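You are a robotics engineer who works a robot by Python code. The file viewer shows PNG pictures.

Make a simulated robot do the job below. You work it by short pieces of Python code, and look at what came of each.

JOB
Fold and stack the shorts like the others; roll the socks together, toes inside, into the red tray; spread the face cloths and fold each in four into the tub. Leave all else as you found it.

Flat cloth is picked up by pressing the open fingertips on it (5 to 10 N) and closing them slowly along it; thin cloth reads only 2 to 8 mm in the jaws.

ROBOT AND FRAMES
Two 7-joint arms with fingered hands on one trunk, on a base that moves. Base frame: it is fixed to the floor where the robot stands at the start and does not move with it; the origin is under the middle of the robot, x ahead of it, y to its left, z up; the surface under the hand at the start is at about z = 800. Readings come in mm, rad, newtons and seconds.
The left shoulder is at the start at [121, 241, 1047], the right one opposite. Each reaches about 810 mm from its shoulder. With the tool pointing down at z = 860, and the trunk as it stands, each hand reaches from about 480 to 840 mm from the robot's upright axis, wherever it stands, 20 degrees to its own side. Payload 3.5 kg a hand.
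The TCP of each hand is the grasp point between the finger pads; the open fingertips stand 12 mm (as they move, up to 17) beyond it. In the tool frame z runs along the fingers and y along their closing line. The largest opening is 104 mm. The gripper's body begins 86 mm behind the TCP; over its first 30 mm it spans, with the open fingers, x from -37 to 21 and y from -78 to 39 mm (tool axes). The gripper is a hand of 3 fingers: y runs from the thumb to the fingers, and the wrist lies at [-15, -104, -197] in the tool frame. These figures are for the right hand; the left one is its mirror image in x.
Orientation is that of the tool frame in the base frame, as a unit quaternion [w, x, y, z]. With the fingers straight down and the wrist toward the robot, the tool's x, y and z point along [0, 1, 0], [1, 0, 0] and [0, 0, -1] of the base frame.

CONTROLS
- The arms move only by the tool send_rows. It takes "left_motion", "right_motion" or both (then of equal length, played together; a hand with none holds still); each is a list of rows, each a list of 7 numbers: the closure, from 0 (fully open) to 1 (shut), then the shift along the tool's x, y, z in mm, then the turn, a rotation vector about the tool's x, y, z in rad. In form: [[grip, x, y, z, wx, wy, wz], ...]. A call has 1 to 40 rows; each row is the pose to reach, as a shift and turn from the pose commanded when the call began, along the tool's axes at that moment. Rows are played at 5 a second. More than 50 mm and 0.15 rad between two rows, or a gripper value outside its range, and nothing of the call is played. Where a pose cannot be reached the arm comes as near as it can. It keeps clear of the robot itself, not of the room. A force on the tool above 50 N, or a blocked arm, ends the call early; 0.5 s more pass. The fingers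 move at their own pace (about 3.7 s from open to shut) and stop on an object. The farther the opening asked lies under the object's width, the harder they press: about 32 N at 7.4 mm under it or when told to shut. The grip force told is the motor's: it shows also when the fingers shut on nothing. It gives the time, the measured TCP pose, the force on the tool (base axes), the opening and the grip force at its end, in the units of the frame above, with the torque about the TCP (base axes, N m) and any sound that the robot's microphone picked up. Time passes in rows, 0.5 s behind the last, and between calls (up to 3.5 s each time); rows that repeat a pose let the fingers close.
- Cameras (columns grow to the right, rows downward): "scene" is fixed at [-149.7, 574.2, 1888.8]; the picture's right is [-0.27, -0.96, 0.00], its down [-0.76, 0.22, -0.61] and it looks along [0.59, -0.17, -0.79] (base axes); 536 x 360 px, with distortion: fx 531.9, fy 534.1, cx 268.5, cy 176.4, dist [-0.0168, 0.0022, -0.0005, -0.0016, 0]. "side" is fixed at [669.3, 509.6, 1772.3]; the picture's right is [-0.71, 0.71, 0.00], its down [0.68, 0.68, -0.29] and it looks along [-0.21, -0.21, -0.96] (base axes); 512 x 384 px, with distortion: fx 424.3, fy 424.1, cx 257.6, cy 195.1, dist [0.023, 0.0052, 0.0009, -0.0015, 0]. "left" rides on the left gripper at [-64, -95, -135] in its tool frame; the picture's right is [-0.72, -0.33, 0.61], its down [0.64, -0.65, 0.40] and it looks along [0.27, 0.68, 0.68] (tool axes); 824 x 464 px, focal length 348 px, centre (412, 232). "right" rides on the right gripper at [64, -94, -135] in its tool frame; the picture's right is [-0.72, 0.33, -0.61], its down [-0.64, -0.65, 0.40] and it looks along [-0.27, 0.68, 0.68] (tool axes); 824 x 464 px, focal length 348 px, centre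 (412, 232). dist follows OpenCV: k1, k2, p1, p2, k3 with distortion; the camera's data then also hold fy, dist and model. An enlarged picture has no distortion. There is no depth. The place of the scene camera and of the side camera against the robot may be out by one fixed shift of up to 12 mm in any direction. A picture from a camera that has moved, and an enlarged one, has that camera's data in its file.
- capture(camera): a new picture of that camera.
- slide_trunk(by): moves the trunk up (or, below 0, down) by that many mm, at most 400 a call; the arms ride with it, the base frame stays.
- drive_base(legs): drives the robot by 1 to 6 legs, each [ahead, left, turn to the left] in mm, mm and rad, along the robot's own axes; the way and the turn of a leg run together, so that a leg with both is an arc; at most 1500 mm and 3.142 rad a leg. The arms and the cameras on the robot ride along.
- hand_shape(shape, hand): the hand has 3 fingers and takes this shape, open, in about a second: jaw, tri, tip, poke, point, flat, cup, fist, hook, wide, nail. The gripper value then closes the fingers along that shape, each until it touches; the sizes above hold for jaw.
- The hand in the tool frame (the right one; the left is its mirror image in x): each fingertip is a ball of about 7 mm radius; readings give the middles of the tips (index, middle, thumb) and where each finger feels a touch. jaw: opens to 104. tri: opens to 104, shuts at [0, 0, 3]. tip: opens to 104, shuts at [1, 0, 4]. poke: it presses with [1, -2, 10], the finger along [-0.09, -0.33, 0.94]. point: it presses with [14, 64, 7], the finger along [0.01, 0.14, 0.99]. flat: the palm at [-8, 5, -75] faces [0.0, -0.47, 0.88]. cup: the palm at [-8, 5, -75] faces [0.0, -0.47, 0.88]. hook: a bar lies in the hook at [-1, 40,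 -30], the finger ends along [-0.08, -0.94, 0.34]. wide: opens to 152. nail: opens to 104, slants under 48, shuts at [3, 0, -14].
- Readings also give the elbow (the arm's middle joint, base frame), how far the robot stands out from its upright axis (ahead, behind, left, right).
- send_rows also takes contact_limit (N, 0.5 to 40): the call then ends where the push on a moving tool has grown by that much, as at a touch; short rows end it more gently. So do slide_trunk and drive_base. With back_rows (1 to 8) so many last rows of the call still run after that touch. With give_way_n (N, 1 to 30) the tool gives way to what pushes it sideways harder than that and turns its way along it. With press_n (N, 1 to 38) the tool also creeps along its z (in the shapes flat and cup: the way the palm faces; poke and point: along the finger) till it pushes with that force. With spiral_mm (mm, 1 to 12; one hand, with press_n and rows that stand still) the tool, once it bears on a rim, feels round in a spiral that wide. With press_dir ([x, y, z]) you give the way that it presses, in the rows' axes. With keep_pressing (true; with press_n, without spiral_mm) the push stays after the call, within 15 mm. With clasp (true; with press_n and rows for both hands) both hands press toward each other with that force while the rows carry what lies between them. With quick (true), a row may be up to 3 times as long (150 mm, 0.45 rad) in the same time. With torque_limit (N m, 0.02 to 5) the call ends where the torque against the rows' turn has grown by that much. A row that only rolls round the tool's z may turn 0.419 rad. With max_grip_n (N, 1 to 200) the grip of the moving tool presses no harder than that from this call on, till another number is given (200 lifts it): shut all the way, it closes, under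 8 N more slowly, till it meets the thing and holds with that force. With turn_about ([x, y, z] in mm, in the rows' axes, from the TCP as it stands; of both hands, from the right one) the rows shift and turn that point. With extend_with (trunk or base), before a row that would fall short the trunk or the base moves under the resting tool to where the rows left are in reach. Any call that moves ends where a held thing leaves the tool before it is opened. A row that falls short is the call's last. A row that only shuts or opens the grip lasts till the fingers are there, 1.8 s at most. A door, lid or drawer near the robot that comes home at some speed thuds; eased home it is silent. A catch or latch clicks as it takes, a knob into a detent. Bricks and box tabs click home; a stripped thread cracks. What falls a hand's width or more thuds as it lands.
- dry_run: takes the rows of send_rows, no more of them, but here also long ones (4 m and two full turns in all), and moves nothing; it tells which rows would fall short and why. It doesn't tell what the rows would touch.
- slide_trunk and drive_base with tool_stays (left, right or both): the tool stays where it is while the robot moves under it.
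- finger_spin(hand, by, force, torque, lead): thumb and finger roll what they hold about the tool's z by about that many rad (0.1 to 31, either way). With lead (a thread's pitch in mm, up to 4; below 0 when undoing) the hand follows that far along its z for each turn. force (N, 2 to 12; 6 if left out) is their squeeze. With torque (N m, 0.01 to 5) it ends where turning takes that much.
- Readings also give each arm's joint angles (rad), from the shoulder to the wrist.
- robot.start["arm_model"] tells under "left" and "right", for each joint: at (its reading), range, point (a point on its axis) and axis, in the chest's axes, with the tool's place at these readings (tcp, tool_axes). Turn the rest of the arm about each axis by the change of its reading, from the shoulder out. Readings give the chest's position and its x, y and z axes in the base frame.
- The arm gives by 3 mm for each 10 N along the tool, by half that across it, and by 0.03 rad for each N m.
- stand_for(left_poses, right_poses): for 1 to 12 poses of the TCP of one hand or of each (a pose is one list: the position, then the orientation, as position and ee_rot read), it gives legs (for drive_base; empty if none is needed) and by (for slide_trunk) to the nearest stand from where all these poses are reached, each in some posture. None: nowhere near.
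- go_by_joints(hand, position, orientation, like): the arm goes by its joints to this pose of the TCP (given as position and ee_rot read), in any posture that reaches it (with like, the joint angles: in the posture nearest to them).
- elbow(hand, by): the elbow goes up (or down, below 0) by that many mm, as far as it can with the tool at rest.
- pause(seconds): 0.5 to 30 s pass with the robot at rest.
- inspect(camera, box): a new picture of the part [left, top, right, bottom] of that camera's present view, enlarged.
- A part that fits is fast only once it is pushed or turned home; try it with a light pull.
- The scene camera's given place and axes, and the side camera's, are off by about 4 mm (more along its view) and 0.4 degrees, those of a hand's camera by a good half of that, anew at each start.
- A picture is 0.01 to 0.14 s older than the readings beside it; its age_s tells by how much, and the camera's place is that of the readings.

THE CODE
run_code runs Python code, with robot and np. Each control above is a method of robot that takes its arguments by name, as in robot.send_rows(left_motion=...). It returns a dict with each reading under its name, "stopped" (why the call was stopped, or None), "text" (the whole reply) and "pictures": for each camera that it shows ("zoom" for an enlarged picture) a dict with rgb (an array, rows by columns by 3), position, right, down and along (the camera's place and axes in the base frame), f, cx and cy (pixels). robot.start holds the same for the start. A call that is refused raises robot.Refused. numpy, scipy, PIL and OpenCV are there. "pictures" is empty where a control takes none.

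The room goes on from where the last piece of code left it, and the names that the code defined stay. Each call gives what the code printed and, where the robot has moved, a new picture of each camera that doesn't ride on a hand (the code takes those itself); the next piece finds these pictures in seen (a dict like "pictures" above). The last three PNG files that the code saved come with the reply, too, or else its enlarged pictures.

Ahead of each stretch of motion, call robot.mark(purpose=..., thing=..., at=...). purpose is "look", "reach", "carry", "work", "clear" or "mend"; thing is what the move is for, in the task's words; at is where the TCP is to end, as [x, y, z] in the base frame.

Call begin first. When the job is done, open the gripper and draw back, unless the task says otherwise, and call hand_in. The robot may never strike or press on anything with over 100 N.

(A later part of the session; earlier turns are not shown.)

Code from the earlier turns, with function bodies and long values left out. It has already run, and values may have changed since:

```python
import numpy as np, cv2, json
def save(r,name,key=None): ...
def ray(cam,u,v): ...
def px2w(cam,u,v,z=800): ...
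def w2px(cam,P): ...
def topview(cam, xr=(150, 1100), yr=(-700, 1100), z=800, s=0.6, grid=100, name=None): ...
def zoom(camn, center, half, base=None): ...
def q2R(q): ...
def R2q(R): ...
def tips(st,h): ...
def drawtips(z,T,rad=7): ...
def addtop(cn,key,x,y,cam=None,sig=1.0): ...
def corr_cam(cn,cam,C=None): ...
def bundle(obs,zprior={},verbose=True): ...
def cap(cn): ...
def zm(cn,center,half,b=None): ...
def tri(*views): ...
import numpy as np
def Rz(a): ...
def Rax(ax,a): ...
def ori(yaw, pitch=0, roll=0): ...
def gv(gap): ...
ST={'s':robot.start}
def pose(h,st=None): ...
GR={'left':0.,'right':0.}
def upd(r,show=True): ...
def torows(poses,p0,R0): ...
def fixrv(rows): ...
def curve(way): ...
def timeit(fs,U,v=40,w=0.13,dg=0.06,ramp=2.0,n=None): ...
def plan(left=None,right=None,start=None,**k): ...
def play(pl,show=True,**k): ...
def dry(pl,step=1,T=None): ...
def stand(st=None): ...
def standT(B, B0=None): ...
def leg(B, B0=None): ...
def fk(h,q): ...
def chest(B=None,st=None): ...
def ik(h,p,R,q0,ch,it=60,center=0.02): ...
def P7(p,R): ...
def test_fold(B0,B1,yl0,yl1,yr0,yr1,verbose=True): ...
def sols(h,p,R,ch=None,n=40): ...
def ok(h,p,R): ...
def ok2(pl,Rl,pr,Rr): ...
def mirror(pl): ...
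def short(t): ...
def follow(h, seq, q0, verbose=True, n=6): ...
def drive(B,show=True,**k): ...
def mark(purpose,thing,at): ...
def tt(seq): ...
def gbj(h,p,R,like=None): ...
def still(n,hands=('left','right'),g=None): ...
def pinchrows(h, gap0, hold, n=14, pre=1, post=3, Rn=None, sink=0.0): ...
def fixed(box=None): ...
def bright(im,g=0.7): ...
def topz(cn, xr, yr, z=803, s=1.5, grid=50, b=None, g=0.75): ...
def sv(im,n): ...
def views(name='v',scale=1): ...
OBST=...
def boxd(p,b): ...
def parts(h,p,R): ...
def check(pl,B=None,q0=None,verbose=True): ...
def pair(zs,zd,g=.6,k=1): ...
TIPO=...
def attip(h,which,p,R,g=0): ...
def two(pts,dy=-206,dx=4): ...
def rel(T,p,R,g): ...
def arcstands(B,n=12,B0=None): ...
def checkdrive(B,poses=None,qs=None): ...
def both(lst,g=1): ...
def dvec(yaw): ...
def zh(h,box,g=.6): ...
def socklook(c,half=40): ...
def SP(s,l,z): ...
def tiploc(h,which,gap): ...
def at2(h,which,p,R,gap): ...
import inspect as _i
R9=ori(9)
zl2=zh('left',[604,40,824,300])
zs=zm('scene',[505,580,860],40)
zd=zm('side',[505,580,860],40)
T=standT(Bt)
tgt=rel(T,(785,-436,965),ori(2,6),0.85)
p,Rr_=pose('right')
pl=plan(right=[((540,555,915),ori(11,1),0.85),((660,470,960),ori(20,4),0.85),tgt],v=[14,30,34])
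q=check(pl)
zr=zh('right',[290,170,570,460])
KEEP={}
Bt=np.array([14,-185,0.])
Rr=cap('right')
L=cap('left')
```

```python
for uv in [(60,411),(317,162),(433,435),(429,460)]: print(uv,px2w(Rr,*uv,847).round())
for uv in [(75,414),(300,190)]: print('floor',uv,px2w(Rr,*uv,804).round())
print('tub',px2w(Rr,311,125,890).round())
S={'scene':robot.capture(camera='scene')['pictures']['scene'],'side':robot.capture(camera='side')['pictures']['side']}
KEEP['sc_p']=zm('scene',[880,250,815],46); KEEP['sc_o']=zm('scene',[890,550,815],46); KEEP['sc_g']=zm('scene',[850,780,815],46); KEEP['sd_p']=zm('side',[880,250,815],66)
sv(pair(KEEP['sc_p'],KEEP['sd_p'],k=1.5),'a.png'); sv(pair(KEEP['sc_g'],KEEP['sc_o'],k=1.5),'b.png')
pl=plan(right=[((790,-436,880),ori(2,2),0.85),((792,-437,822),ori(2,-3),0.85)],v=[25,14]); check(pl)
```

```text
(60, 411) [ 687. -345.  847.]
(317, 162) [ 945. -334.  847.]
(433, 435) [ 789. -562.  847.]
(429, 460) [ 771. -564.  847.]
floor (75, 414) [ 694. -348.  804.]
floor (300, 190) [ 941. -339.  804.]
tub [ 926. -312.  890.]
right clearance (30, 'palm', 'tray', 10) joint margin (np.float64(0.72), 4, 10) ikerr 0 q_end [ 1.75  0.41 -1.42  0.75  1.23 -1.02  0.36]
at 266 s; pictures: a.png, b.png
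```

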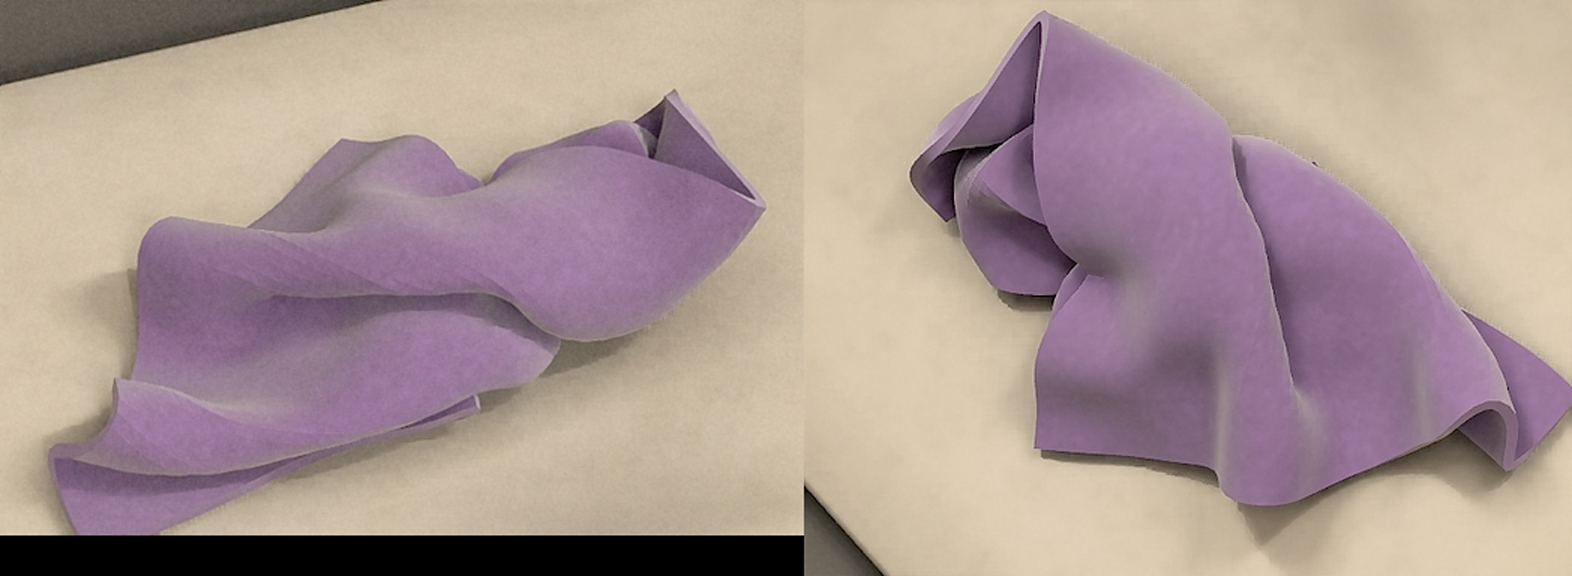

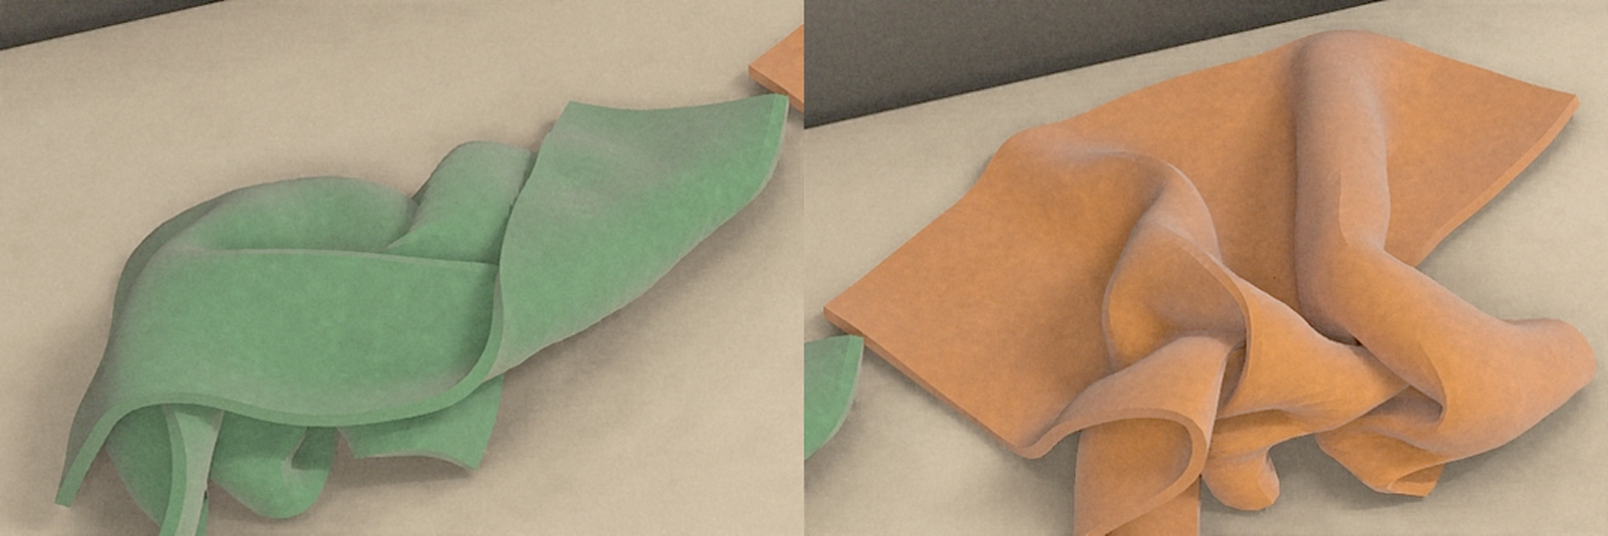

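```python
R2=ori(2,0)
pl=plan(right=[((788,-436,875),ori(2,1),0.85),((790,-438,822),R2,0.85)],v=[25,13])
r=play(pl)
print(tips(r,'right').round(1))
zr=zh('right',[270,150,590,464]); sv(bright(zr['rgb'],.55),'a.png')
if r['stopped'] is None and abs(r['right_ft_force'][2])<6:
    mark('clear','sock roll',[770,-430,930])
    p=np.array([790,-438,822.])
    seq=[(p,R2,float(g)) for g in np.linspace(0.85,0.27,11)[1:]]+[(p+[0,0,3],R2,0.25)]
    pl2=plan(right=[((790,-438,870),R2,0.25),((775,-432,935),ori(2,4),0.25)],start={'right':(p+[0,0,3],R2,0.25)},v=[15,28])
    r=play({'right':seq+pl2['right']})
    Rr=cap('right'); zr2=zh('right',[230,230,560,464])
    sv(np.vstack([bright(Rr['rgb'],.6),bright(zr2['rgb'],.55)]),'b.png')
```

```text
t 268.9 stopped: None base [16.2, -190.7, 0.005]
  left [675.1, 99.9, 945.1] F [0.5, 0.2, -0.4] gap 71.8 gf 0.1 q [1.96, 0.9, -1.43, 1.53, 1.37, -1.2, 0.42]
  right [790.2, -438.1, 822.6] F [0.1, 0.2, 1.4] gap 19.1 gf 0.6 q [1.74, 0.48, -1.43, 0.89, 1.17, -0.97, 0.45]
   > right joints allow a turn about the tool's z of: [0.873, -0.524]
[[ 805.5 -431.3  819.1]
 [ 806.9 -448.3  819. ]
 [ 770.1 -438.9  819. ]]
t 276.5 stopped: None base [16.2, -190.7, 0.005]
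  left [675.2, 99.7, 945.3] F [0.7, 0.1, -0.4] gap 71.8 gf 0.0 q [1.96, 0.91, -1.43, 1.53, 1.38, -1.2, 0.43]
  right [775.2, -432.3, 934.5] F [0.4, 0.2, -0.5] gap 112.5 gf 0.1 q [1.91, 0.57, -1.4, 1.09, 1.17, -1.15, 0.53]
   > right joints allow a turn about the tool's z of: [1.222, -0.698]
at 276 s; pictures: scene, side, a.png, b.png
```

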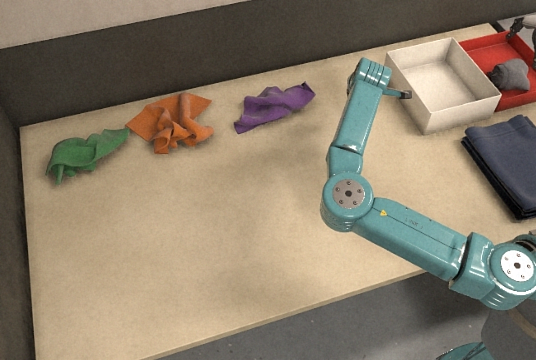

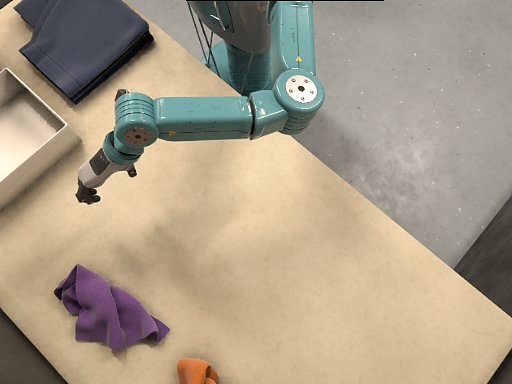

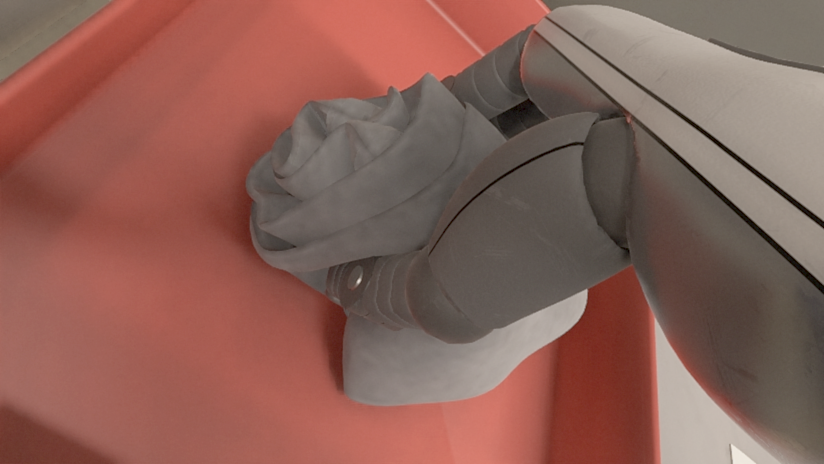

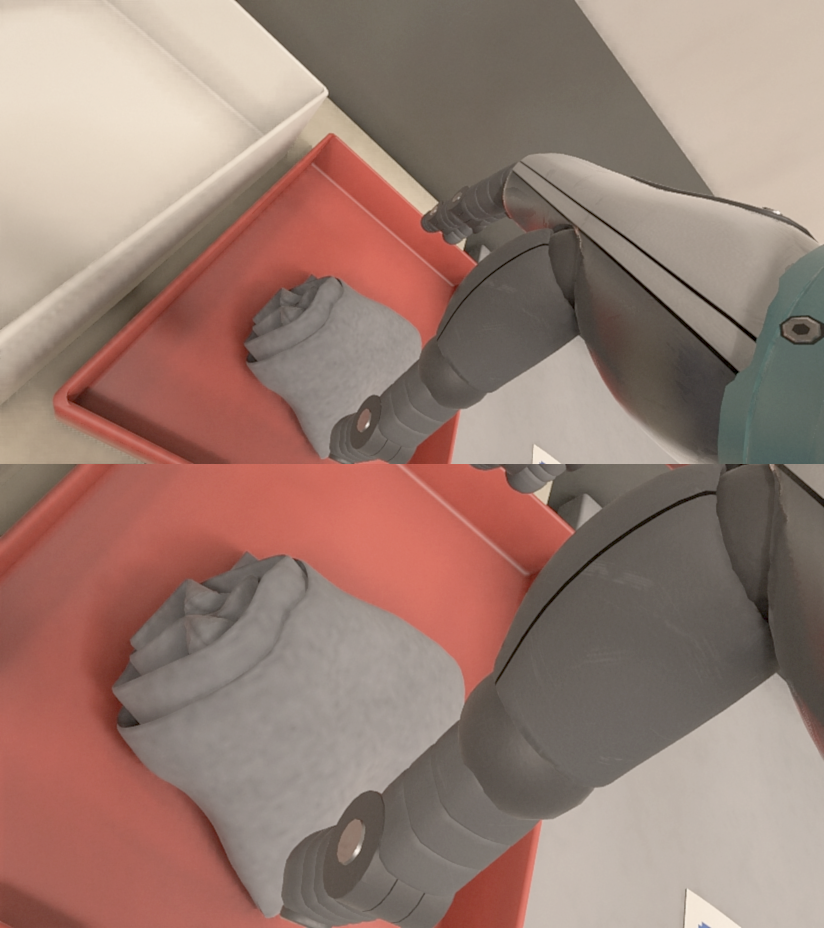

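```python
S={'scene':robot.capture(camera='scene')['pictures']['scene'],'side':robot.capture(camera='side')['pictures']['side']}
zs=corr_cam('scene',robot.inspect(camera='scene',box=[456,42,536,104])['pictures']['zoom'])
zr=zh('right',[225,255,375,385])
sv(pair(zs,zr,g=.55,k=1.1),'a.png')
sv(np.hstack([topz('side',(740,1040),(80,420),z=806,s=2.4,grid=50,g=.7),topz('scene',(740,1040),(80,420),z=806,s=2.4,grid=50,g=.7)]),'b.png')
sv(topz('scene',(720,1060),(380,940),z=806,s=2.6,grid=50,g=.7),'c.png')
```

```text
at 276 s; pictures: a.png, b.png, c.png
```

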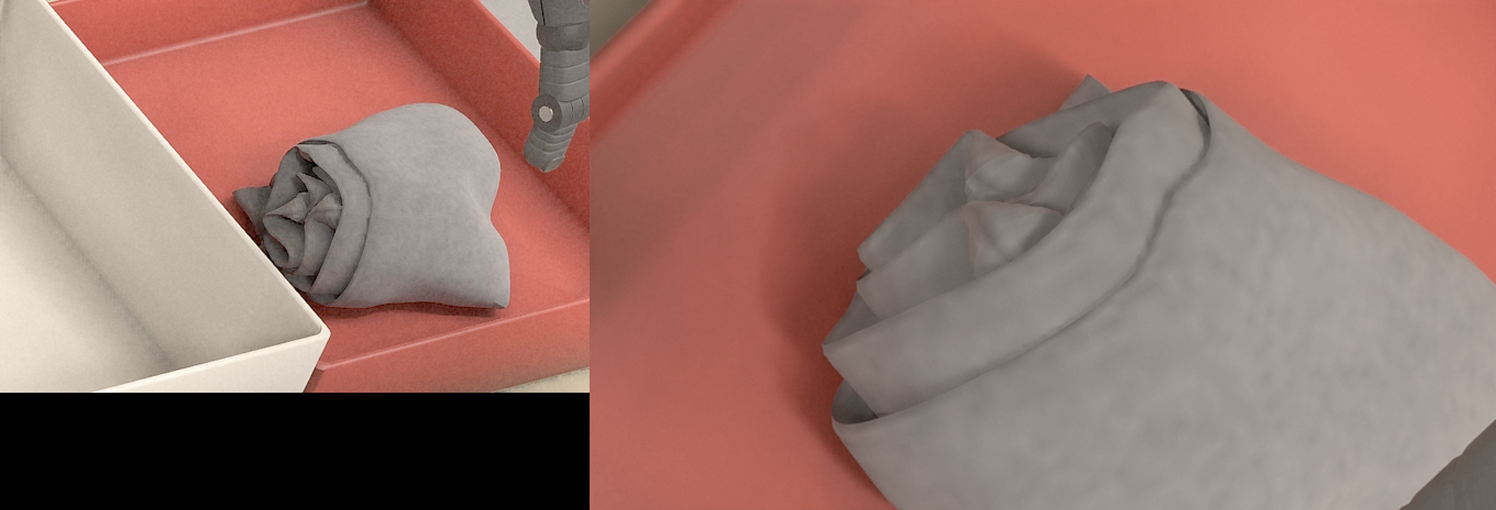

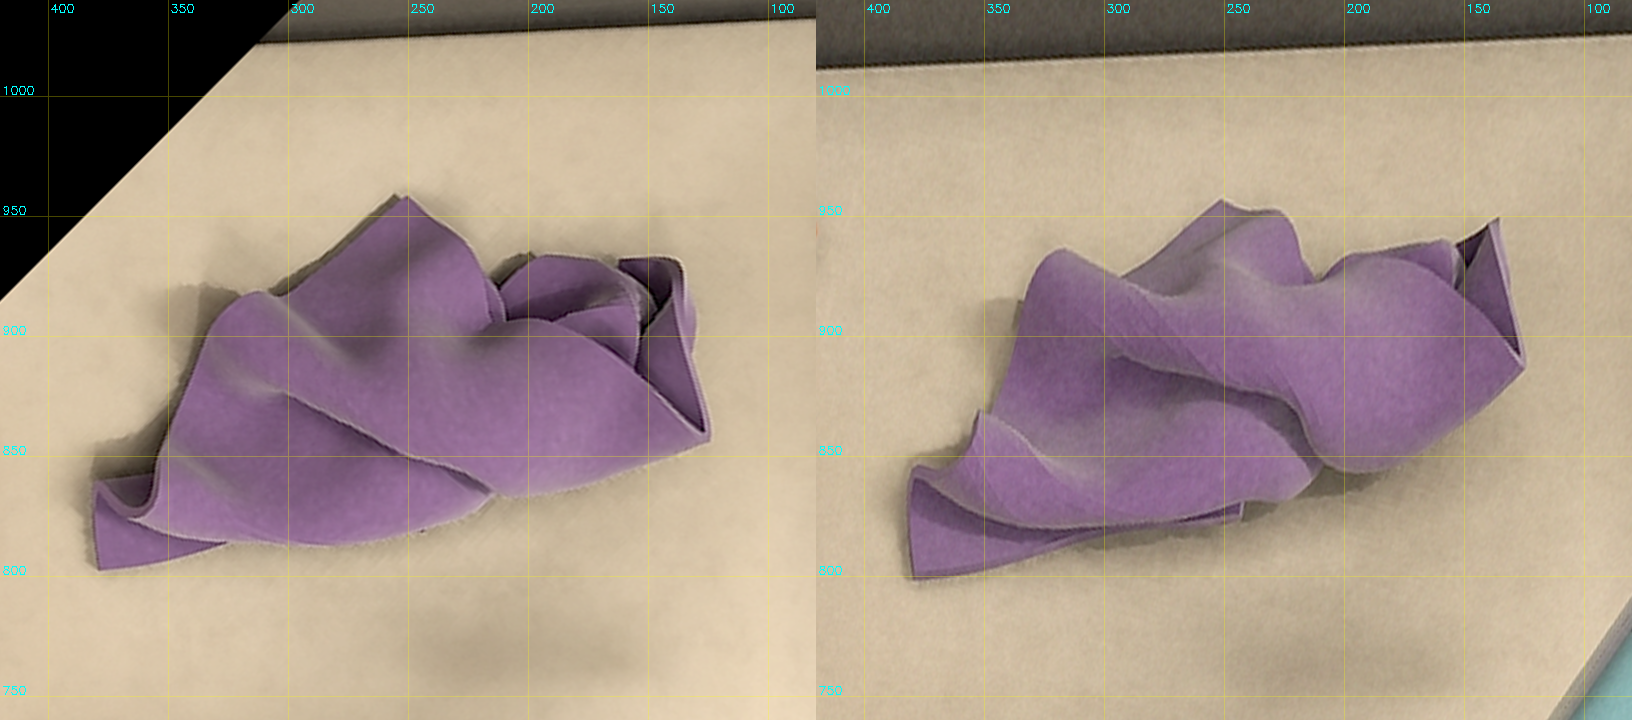

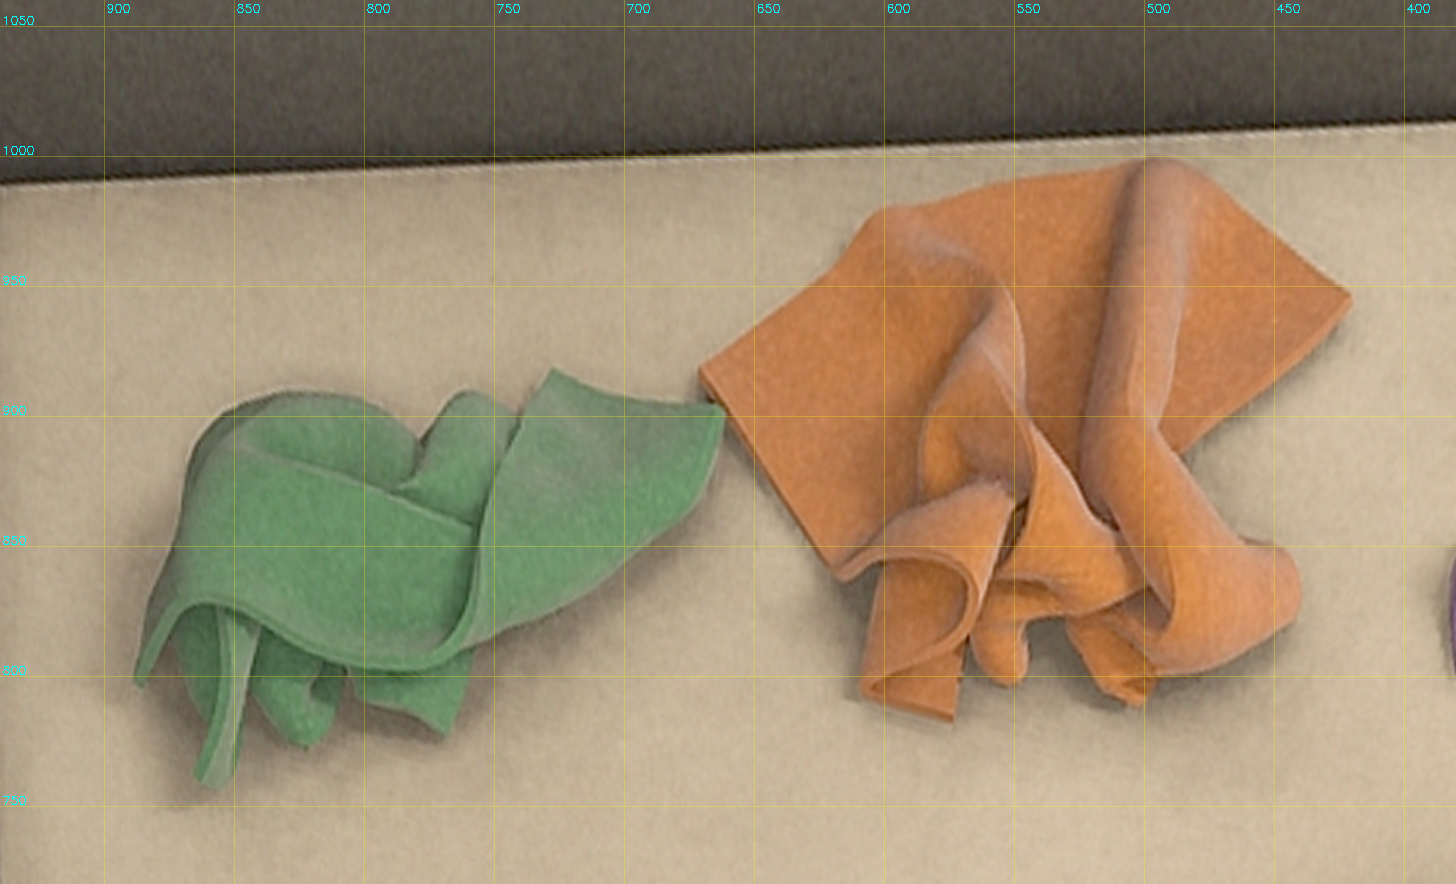

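```python
OBST['backwall']=([1005,-2000,0],[1200,2000,2500])
Bp=np.array([30,232,32.])
T=standT(Bp)
tr=rel(T,(765,385,945),ori(-8,6),gv(10)); tl=rel(T,(520,640,950),ori(0,0),gv(45))
print(tr[0].round(),tl[0].round())
pl=plan(left=[tl],right=[tr],v=40)
q=check(pl)
checkdrive(Bp,poses={'left':tl,'right':tr},qs=q)
for yaw in(-10,-25):
    pl2=plan(right=[((832,360,815),ori(yaw),gv(45)),((600,330,850),ori(25),1)],start={'right':(np.array((765,385,945.)),ori(-8,6),gv(10))})
    check(pl2,B=Bp,q0=q)
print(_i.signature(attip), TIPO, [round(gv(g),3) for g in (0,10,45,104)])
```

```text
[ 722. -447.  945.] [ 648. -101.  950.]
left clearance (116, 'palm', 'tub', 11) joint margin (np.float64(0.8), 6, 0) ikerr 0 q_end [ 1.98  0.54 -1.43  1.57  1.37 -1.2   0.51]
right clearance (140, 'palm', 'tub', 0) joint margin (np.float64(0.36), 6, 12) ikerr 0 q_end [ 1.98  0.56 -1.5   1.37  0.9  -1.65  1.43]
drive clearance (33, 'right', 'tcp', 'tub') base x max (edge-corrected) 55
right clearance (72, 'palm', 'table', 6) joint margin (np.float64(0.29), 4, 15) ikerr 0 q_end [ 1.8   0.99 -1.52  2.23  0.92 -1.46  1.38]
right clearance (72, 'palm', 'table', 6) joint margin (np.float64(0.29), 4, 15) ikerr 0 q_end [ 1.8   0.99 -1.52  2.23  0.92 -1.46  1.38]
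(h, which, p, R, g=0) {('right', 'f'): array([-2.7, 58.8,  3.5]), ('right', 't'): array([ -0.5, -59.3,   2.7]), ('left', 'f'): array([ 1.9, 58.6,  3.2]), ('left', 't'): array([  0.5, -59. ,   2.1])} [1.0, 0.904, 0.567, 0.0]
at 276 s; pictures: none, as the robot has not moved
```

```python
Bp=np.array([17,236,33.])
T=standT(Bp)
tr=rel(T,(762,385,950),ori(-5,6),gv(10)); tl=rel(T,(510,645,950),ori(5,0),gv(45))
pl=plan(left=[tl],right=[tr],v=40)
q=check(pl,verbose=False)
checkdrive(Bp,poses={'left':tl,'right':tr},qs=q)
check(plan(right=[((835,358,815),ori(-22),gv(45))],start={'right':(np.array((762,385,950.)),ori(-5,6),gv(10))}),B=Bp,q0=q)
mark('reach','purple face cloth',[830,362,816])
r=upd(robot.hand_shape(shape='jaw',hand='right'),False); GR['right']=0.0
pl=plan(left=[tl],right=[tr],v=30)
r=play(pl,max_grip_n=200)
r=drive(Bp)
L,Rr=views('a')
```

```text
drive clearance (38, 'right', 'tcp', 'tub') base x max (edge-corrected) 49
right clearance (72, 'palm', 'table', 7) joint margin (np.float64(0.41), 6, 0) ikerr 0 q_end [ 1.77  0.42 -1.53  0.76  0.88 -1.37  1.38]
t 281.7 stopped: None base [16.2, -190.7, 0.005]
  left [652.0, -112.7, 949.9] F [0.5, 0.8, -0.7] gap 46.9 gf 0.0 q [1.98, 0.5, -1.44, 1.55, 1.32, -1.23, 0.62]
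  right [723.3, -467.2, 950.2] F [0.7, -0.2, 0.0] gap 34.3 gf 12.8 q [1.98, 0.61, -1.49, 1.38, 0.9, -1.61, 1.36]
   > left joints allow a turn about the tool's z of: [1.396, -2.094]
   > right joints allow a turn about the tool's z of: [1.047, -1.92]
t 284.9 stopped: None base [16.7, 240.1, 0.583]
  left [508.8, 643.9, 950.1] F [0.2, 0.4, -0.4] gap 46.9 gf 0.1 q [1.98, 0.49, -1.44, 1.55, 1.32, -1.23, 0.62]
  right [761.2, 384.6, 950.2] F [-0.2, 0.1, -0.1] gap 11.5 gf 0.1 q [1.98, 0.61, -1.49, 1.38, 0.9, -1.6, 1.36]
at 285 s; pictures: scene, side, a.png
```

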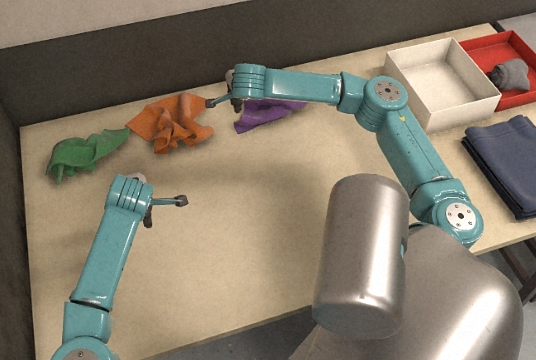

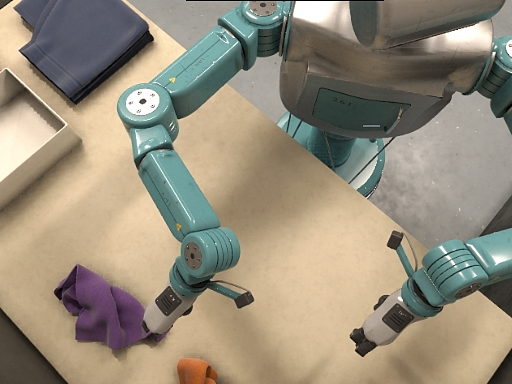

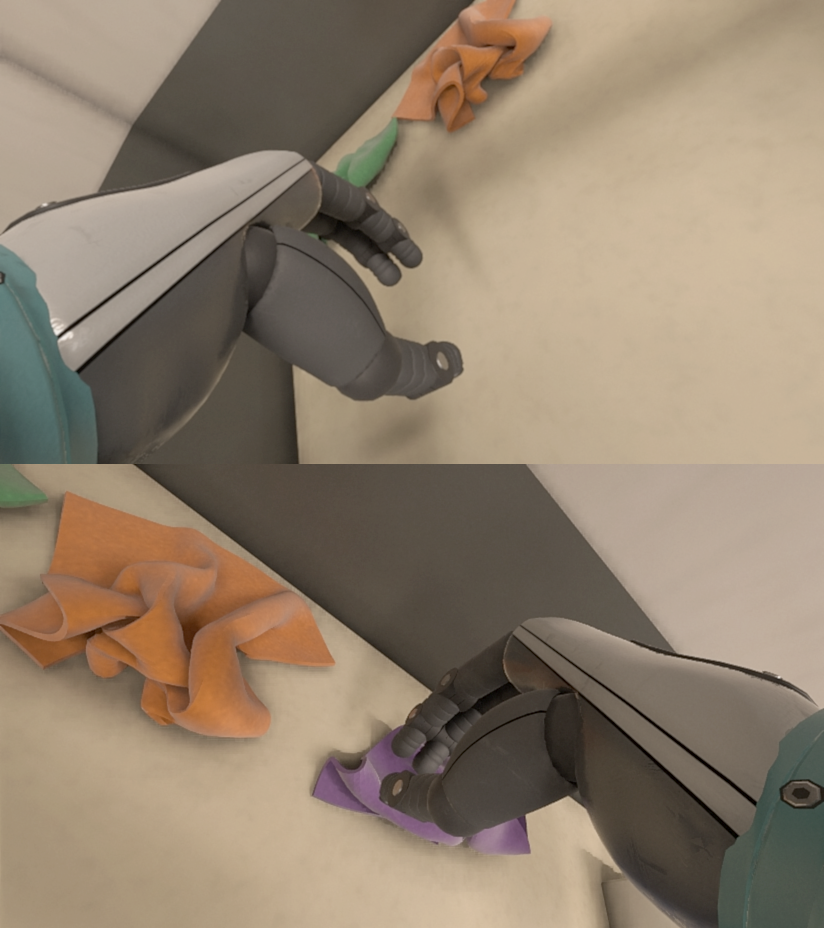

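```python
zr=zh('right',[295,270,415,350]); KEEP['r_or']=zh('right',[0,10,350,290]); KEEP['l_or']=zh('left',[370,0,580,140])
sv(cv2.resize(bright(zr['rgb'],.7),None,fx=1.5,fy=1.5,interpolation=cv2.INTER_CUBIC),'a.png')
sv(cv2.resize(bright(KEEP['r_or']['rgb'],.8),None,fx=1.7,fy=1.7,interpolation=cv2.INTER_CUBIC),'b.png')
print(px2w(Rr,312,332,803).round(1), px2w(Rr,329,296,803).round(1))
print(tips(r,'right').round(1), r['right_fingertips'])
```

```text
[799.  375.6 803. ] [837.6 375.5 803. ]
[[773.5 389.9 948.8]
 [772.7 373.3 947.3]
 [749.6 385.5 945.7]] [[6.3, 11.6, 2.6], [-10.3, 12.1, 4.1], [-0.1, -12.0, 3.3]]
at 285 s; pictures: a.png, b.png
```

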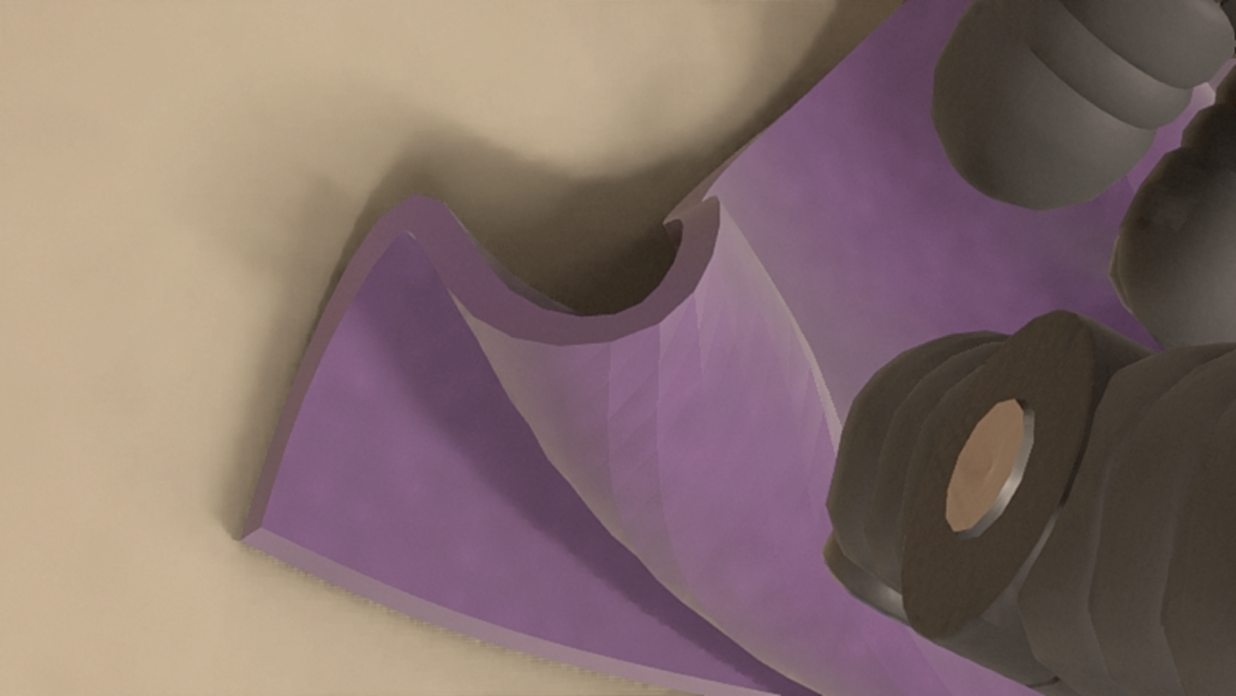

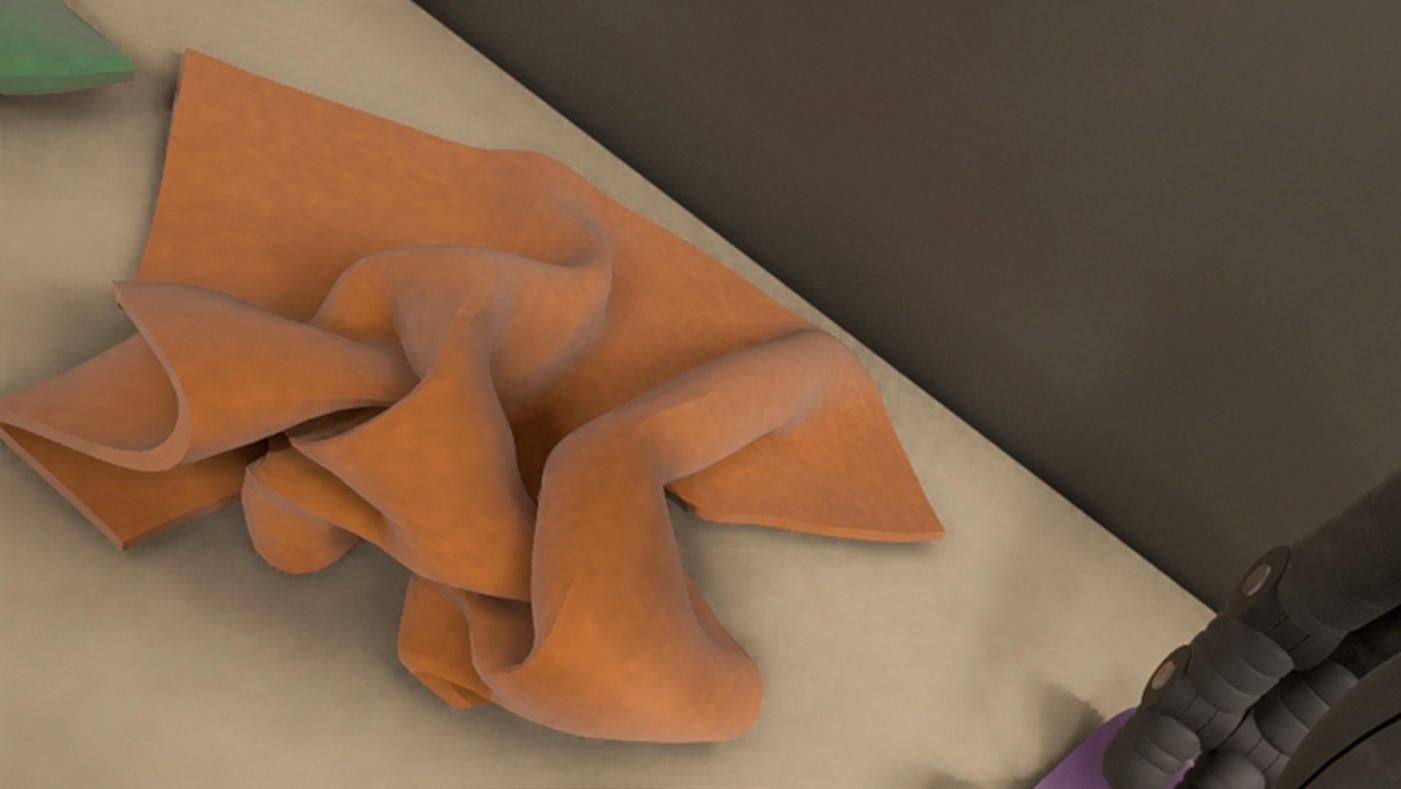

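```python
yw=-22; d=dvec(yw); th=np.array([809,367,0.])
def TP(h,xy,z,R,gap,which='t'): return at2(h,which,[xy[0],xy[1],z],R,gap)
pl=plan(right=[TP('right',th-d*36,850,ori(-17,8),10),TP('right',th-d*22,819,ori(yw,8),10),TP('right',th,814,ori(yw,8),10)],v=[30,14,8])
r=play(pl); print(tips(r,'right').round(1))
p0=pose('right'); t0=tips(r,'right')[2]
seq=[(p0[0],p0[1],gv(10))]*3
base=at2('right','t',t0,ori(yw,8),10)[0]
for g in np.linspace(10,40,7)[1:]:
    pit=np.degrees(np.arctan2(3.4,g+14))
    a=at2('right','t',t0,ori(yw,pit),g); seq.append((a[0]-base+p0[0],a[1],a[2]))
seq+=[seq[-1]]
r=play({'right':seq},press_n=4); print(tips(r,'right').round(1))
zr=zh('right',[280,190,520,400]); sv(cv2.resize(bright(zr['rgb'],.6),None,fx=1.5,fy=1.5,interpolation=cv2.INTER_CUBIC),'a.png')
zs=zm('scene',[830,340,815],36); zd=zm('side',[830,340,815],42); sv(pair(zs,zd,k=1.3),'b.png')
```

```text
t 287.9 stopped: None base [16.7, 240.3, 0.583]
  left [508.7, 644.3, 950.0] F [-0.3, 0.3, -0.1] gap 46.9 gf 0.0 q [1.98, 0.49, -1.44, 1.55, 1.32, -1.23, 0.62]
  right [819.3, 362.9, 817.8] F [0.2, 0.3, 0.0] gap 11.5 gf 0.0 q [1.75, 0.47, -1.56, 1.0, 0.73, -1.46, 1.57]
   > right joints allow a turn about the tool's z of: [0.349, -1.92]
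[[832.6 364.4 816.8]
 [827.1 348.7 815.4]
 [808.6 367.  812.9]]
t 290.4 stopped: None base [16.7, 240.3, 0.583]
  left [508.2, 644.3, 950.4] F [0.4, 0.5, -0.6] gap 46.9 gf 0.0 q [1.98, 0.49, -1.44, 1.55, 1.32, -1.23, 0.62]
  right [834.0, 358.0, 813.9] F [-0.3, 0.5, 4.9] gap 46.0 gf 0.1 q [1.74, 0.43, -1.52, 0.83, 0.78, -1.39, 1.46]
   > right_touch: [-, -, [3.1, -37.5, 11.8]]
   > right joints allow a turn about the tool's z of: [0.349, -1.571]
[[861.1 353.3 811.6]
 [858.3 335.6 811.4]
 [804.3 370.3 808.3]]
at 290 s; pictures: scene, side, a.png, b.png
```

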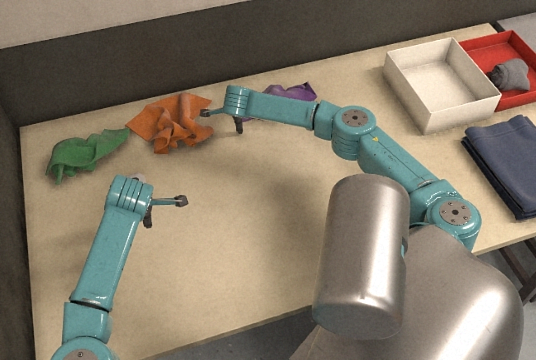

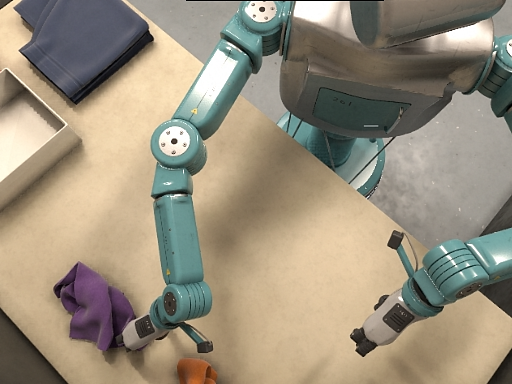

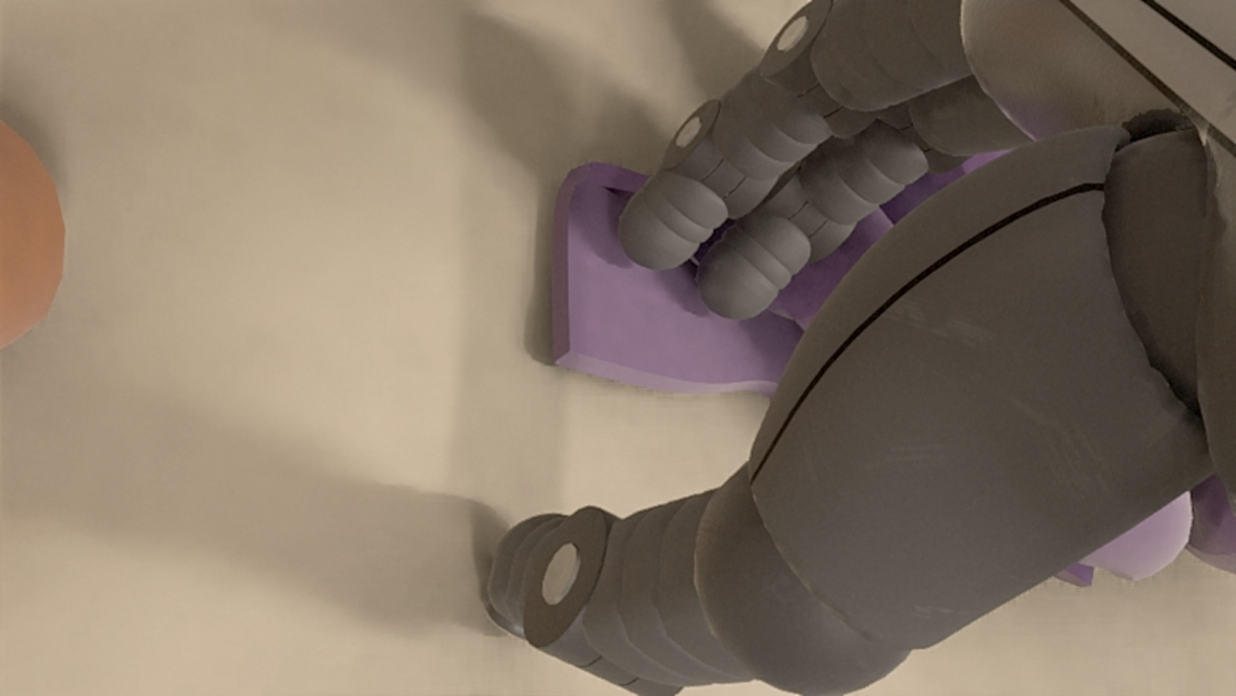

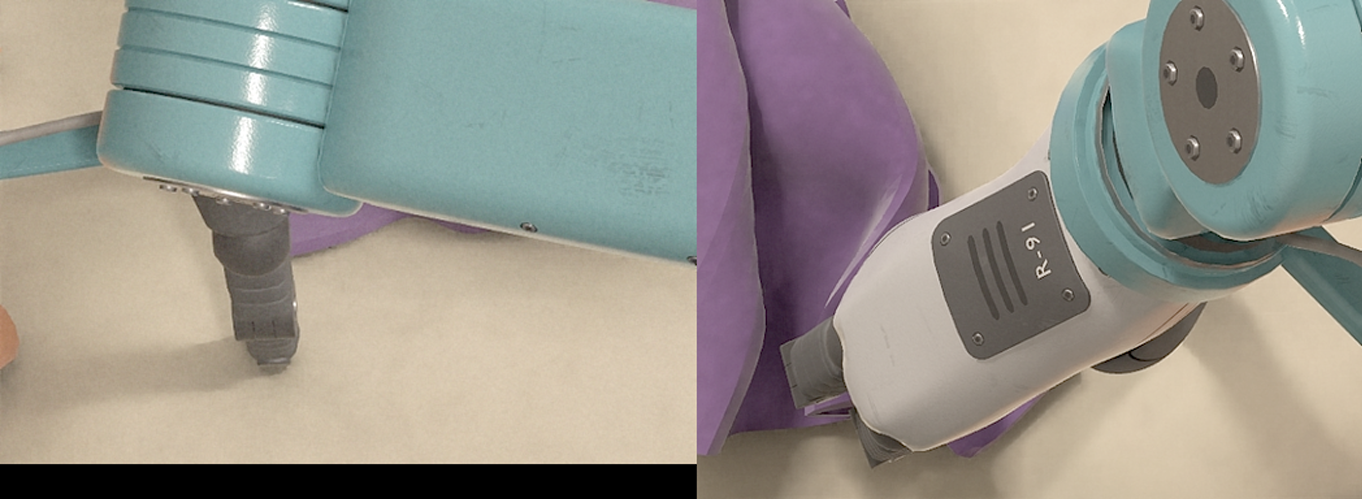

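```python
print('A now',px2w(zr,557/1.5,362/1.5,802).round(1),'crease',px2w(zr,575/1.5,180/1.5,804).round(1),'edge',px2w(zr,760/1.5,388/1.5,802).round(1))
def pinch2(h,yaw,gap0,stay='t',dz=0.,n=10,pre=2,post=3,maxp=8,roll=0):
    # dz: height of fingertips over thumb tip; 'stay' tip keeps its place
    p0,R0=pose(h); gm=ST['s'][h+'_finger_gap']
    t0=p0+R0@tiploc(h,stay,gap0) if stay in 'tf' else p0
    out=[]
    gl=[gap0]*pre+list(np.linspace(gap0,0,n+1)[1:])
    for i,g in enumerate(gl):
        ge=max(g+(gap0/n*0.5 if i>=pre else 0),5)
        pit=np.clip(np.degrees(np.arctan2(dz+0.7,ge+14)),-maxp,maxp); R=ori(yaw,pit,roll)
        p=t0-R@tiploc(h,stay,ge) if stay in 'tf' else t0
        out.append((p,R,gv(g)))
    return out+[(out[-1][0],out[-1][1],1.0)]*post
seq=pinch2('right',yw,43,'t',dz=1.3)
r=play({'right':seq},press_n=7); print(tips(r,'right').round(1))
zr=zh('right',[280,190,520,400]); sv(cv2.resize(bright(zr['rgb'],.6),None,fx=1.5,fy=1.5,interpolation=cv2.INTER_CUBIC),'a.png')
zs=zm('scene',[830,340,815],36); zd=zm('side',[830,340,815],42); sv(pair(zs,zd,k=1.3),'b.png')
```

```text
A now [838.6 362.4 802. ] crease [872.5 361.5 804. ] edge [845.8 317.3 802. ]
t 294.1 stopped: None base [16.6, 240.3, 0.583]
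  left [508.1, 644.0, 950.5] F [0.2, 0.6, -0.6] gap 46.9 gf 0.0 q [1.98, 0.49, -1.44, 1.55, 1.32, -1.23, 0.62]
  right [816.9, 364.1, 813.5] F [0.2, -0.6, 7.2] gap 0.0 gf 31.7 q [1.73, 0.47, -1.53, 0.97, 0.74, -1.45, 1.55]
   > right_touch: [-, -, [4.7, -12.8, 12.9]]
   > right joints allow a turn about the tool's z of: [0.349, -1.745]
[[823.3 368.8 808.2]
 [814.5 353.1 810.7]
 [809.1 367.2 808.9]]
at 294 s; pictures: scene, side, a.png, b.png
```

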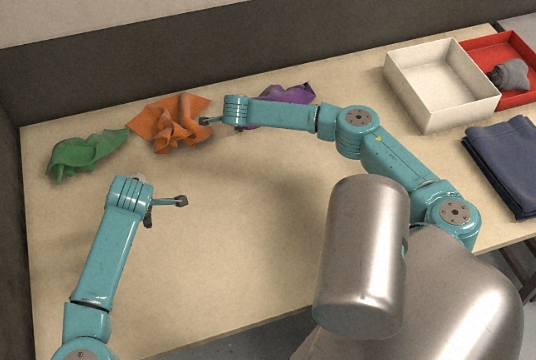

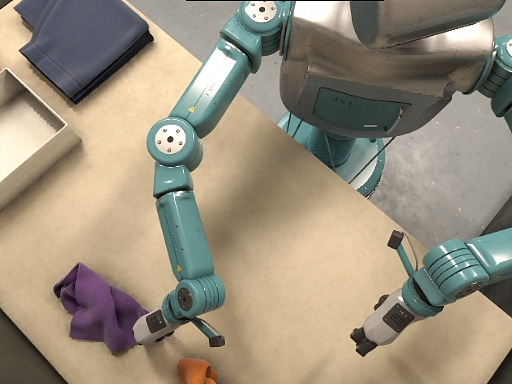

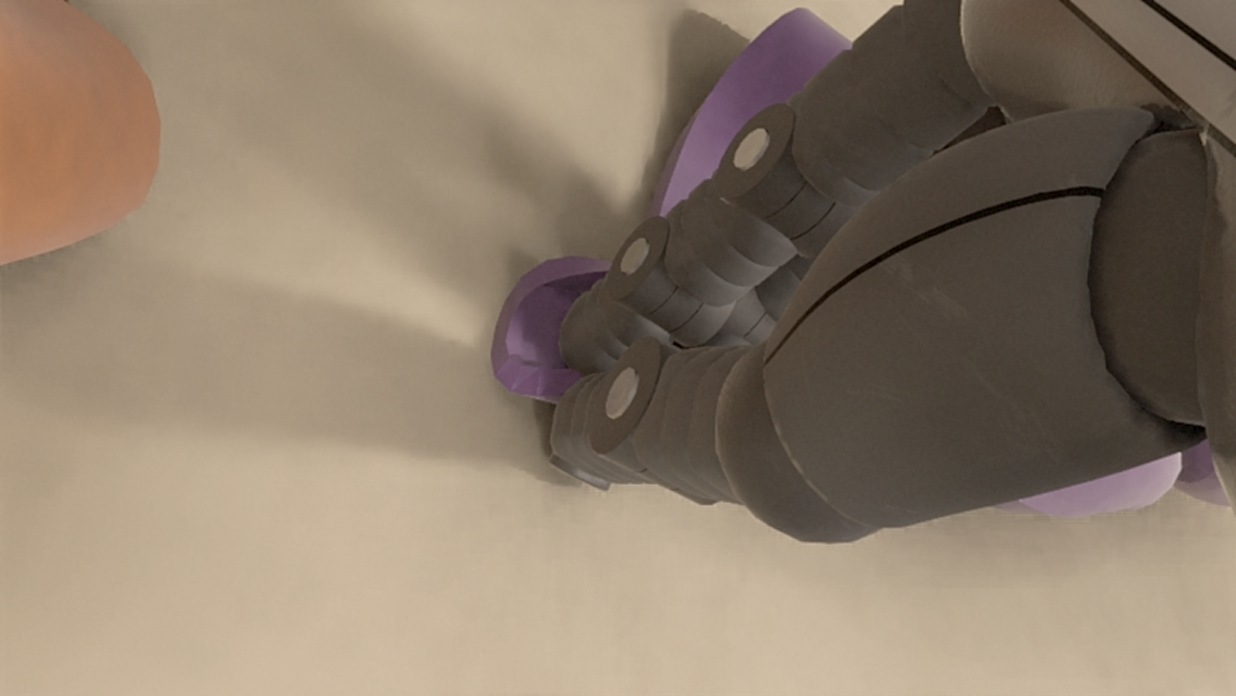

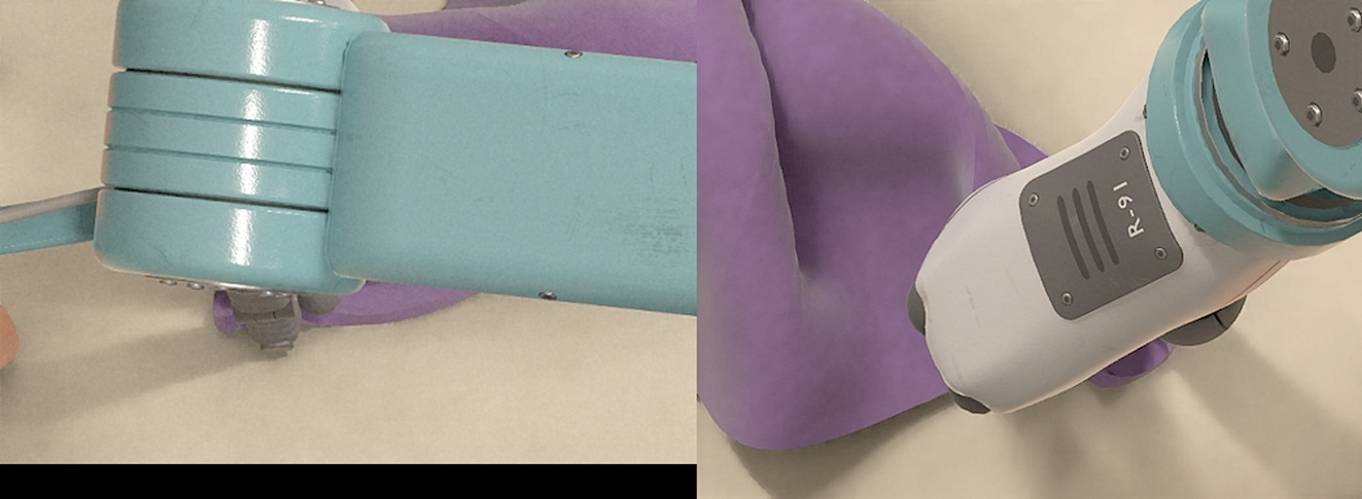

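```python
mark('work','purple face cloth',[590,290,850])
pl=plan(right=[((805,364,828),ori(-20,10),1),((720,350,850),ori(-5,14),1),((590,290,850),ori(25,14),1)],v=[10,22,28])
check(pl)
r=play(pl)
def look(xr,yr,z=806,s=1.6,name='b'):
    global S
    S={'scene':robot.capture(camera='scene')['pictures']['scene'],'side':robot.capture(camera='side')['pictures']['side']}
    sv(np.hstack([topz('side',xr,yr,z=z,s=s,grid=50,g=.7),topz('scene',xr,yr,z=z,s=s,grid=50,g=.7)]),name+'.png')
L,Rr=views('a'); look((500,1000),(80,520),s=1.8)
```

```text
right clearance (71, 'palm', 'table', 0) joint margin (np.float64(0.04), 4, 11) ikerr 0 q_end [ 1.76  1.24 -1.63  2.48  0.55 -1.38  1.51]
t 297.1 stopped: None base [16.7, 240.3, 0.583]
  left [508.7, 644.5, 950.0] F [0.2, 1.0, -0.2] gap 46.9 gf 0.0 q [1.98, 0.5, -1.44, 1.55, 1.32, -1.23, 0.62]
  right [589.6, 289.8, 845.9] F [0.3, 0.5, -0.9] gap 0.0 gf 3.6 q [1.75, 1.25, -1.63, 2.48, 0.53, -1.38, 1.5]
   > right joints allow a turn about the tool's z of: [1.396, -4.363]
at 297 s; pictures: scene, side, a.png, b.png
```

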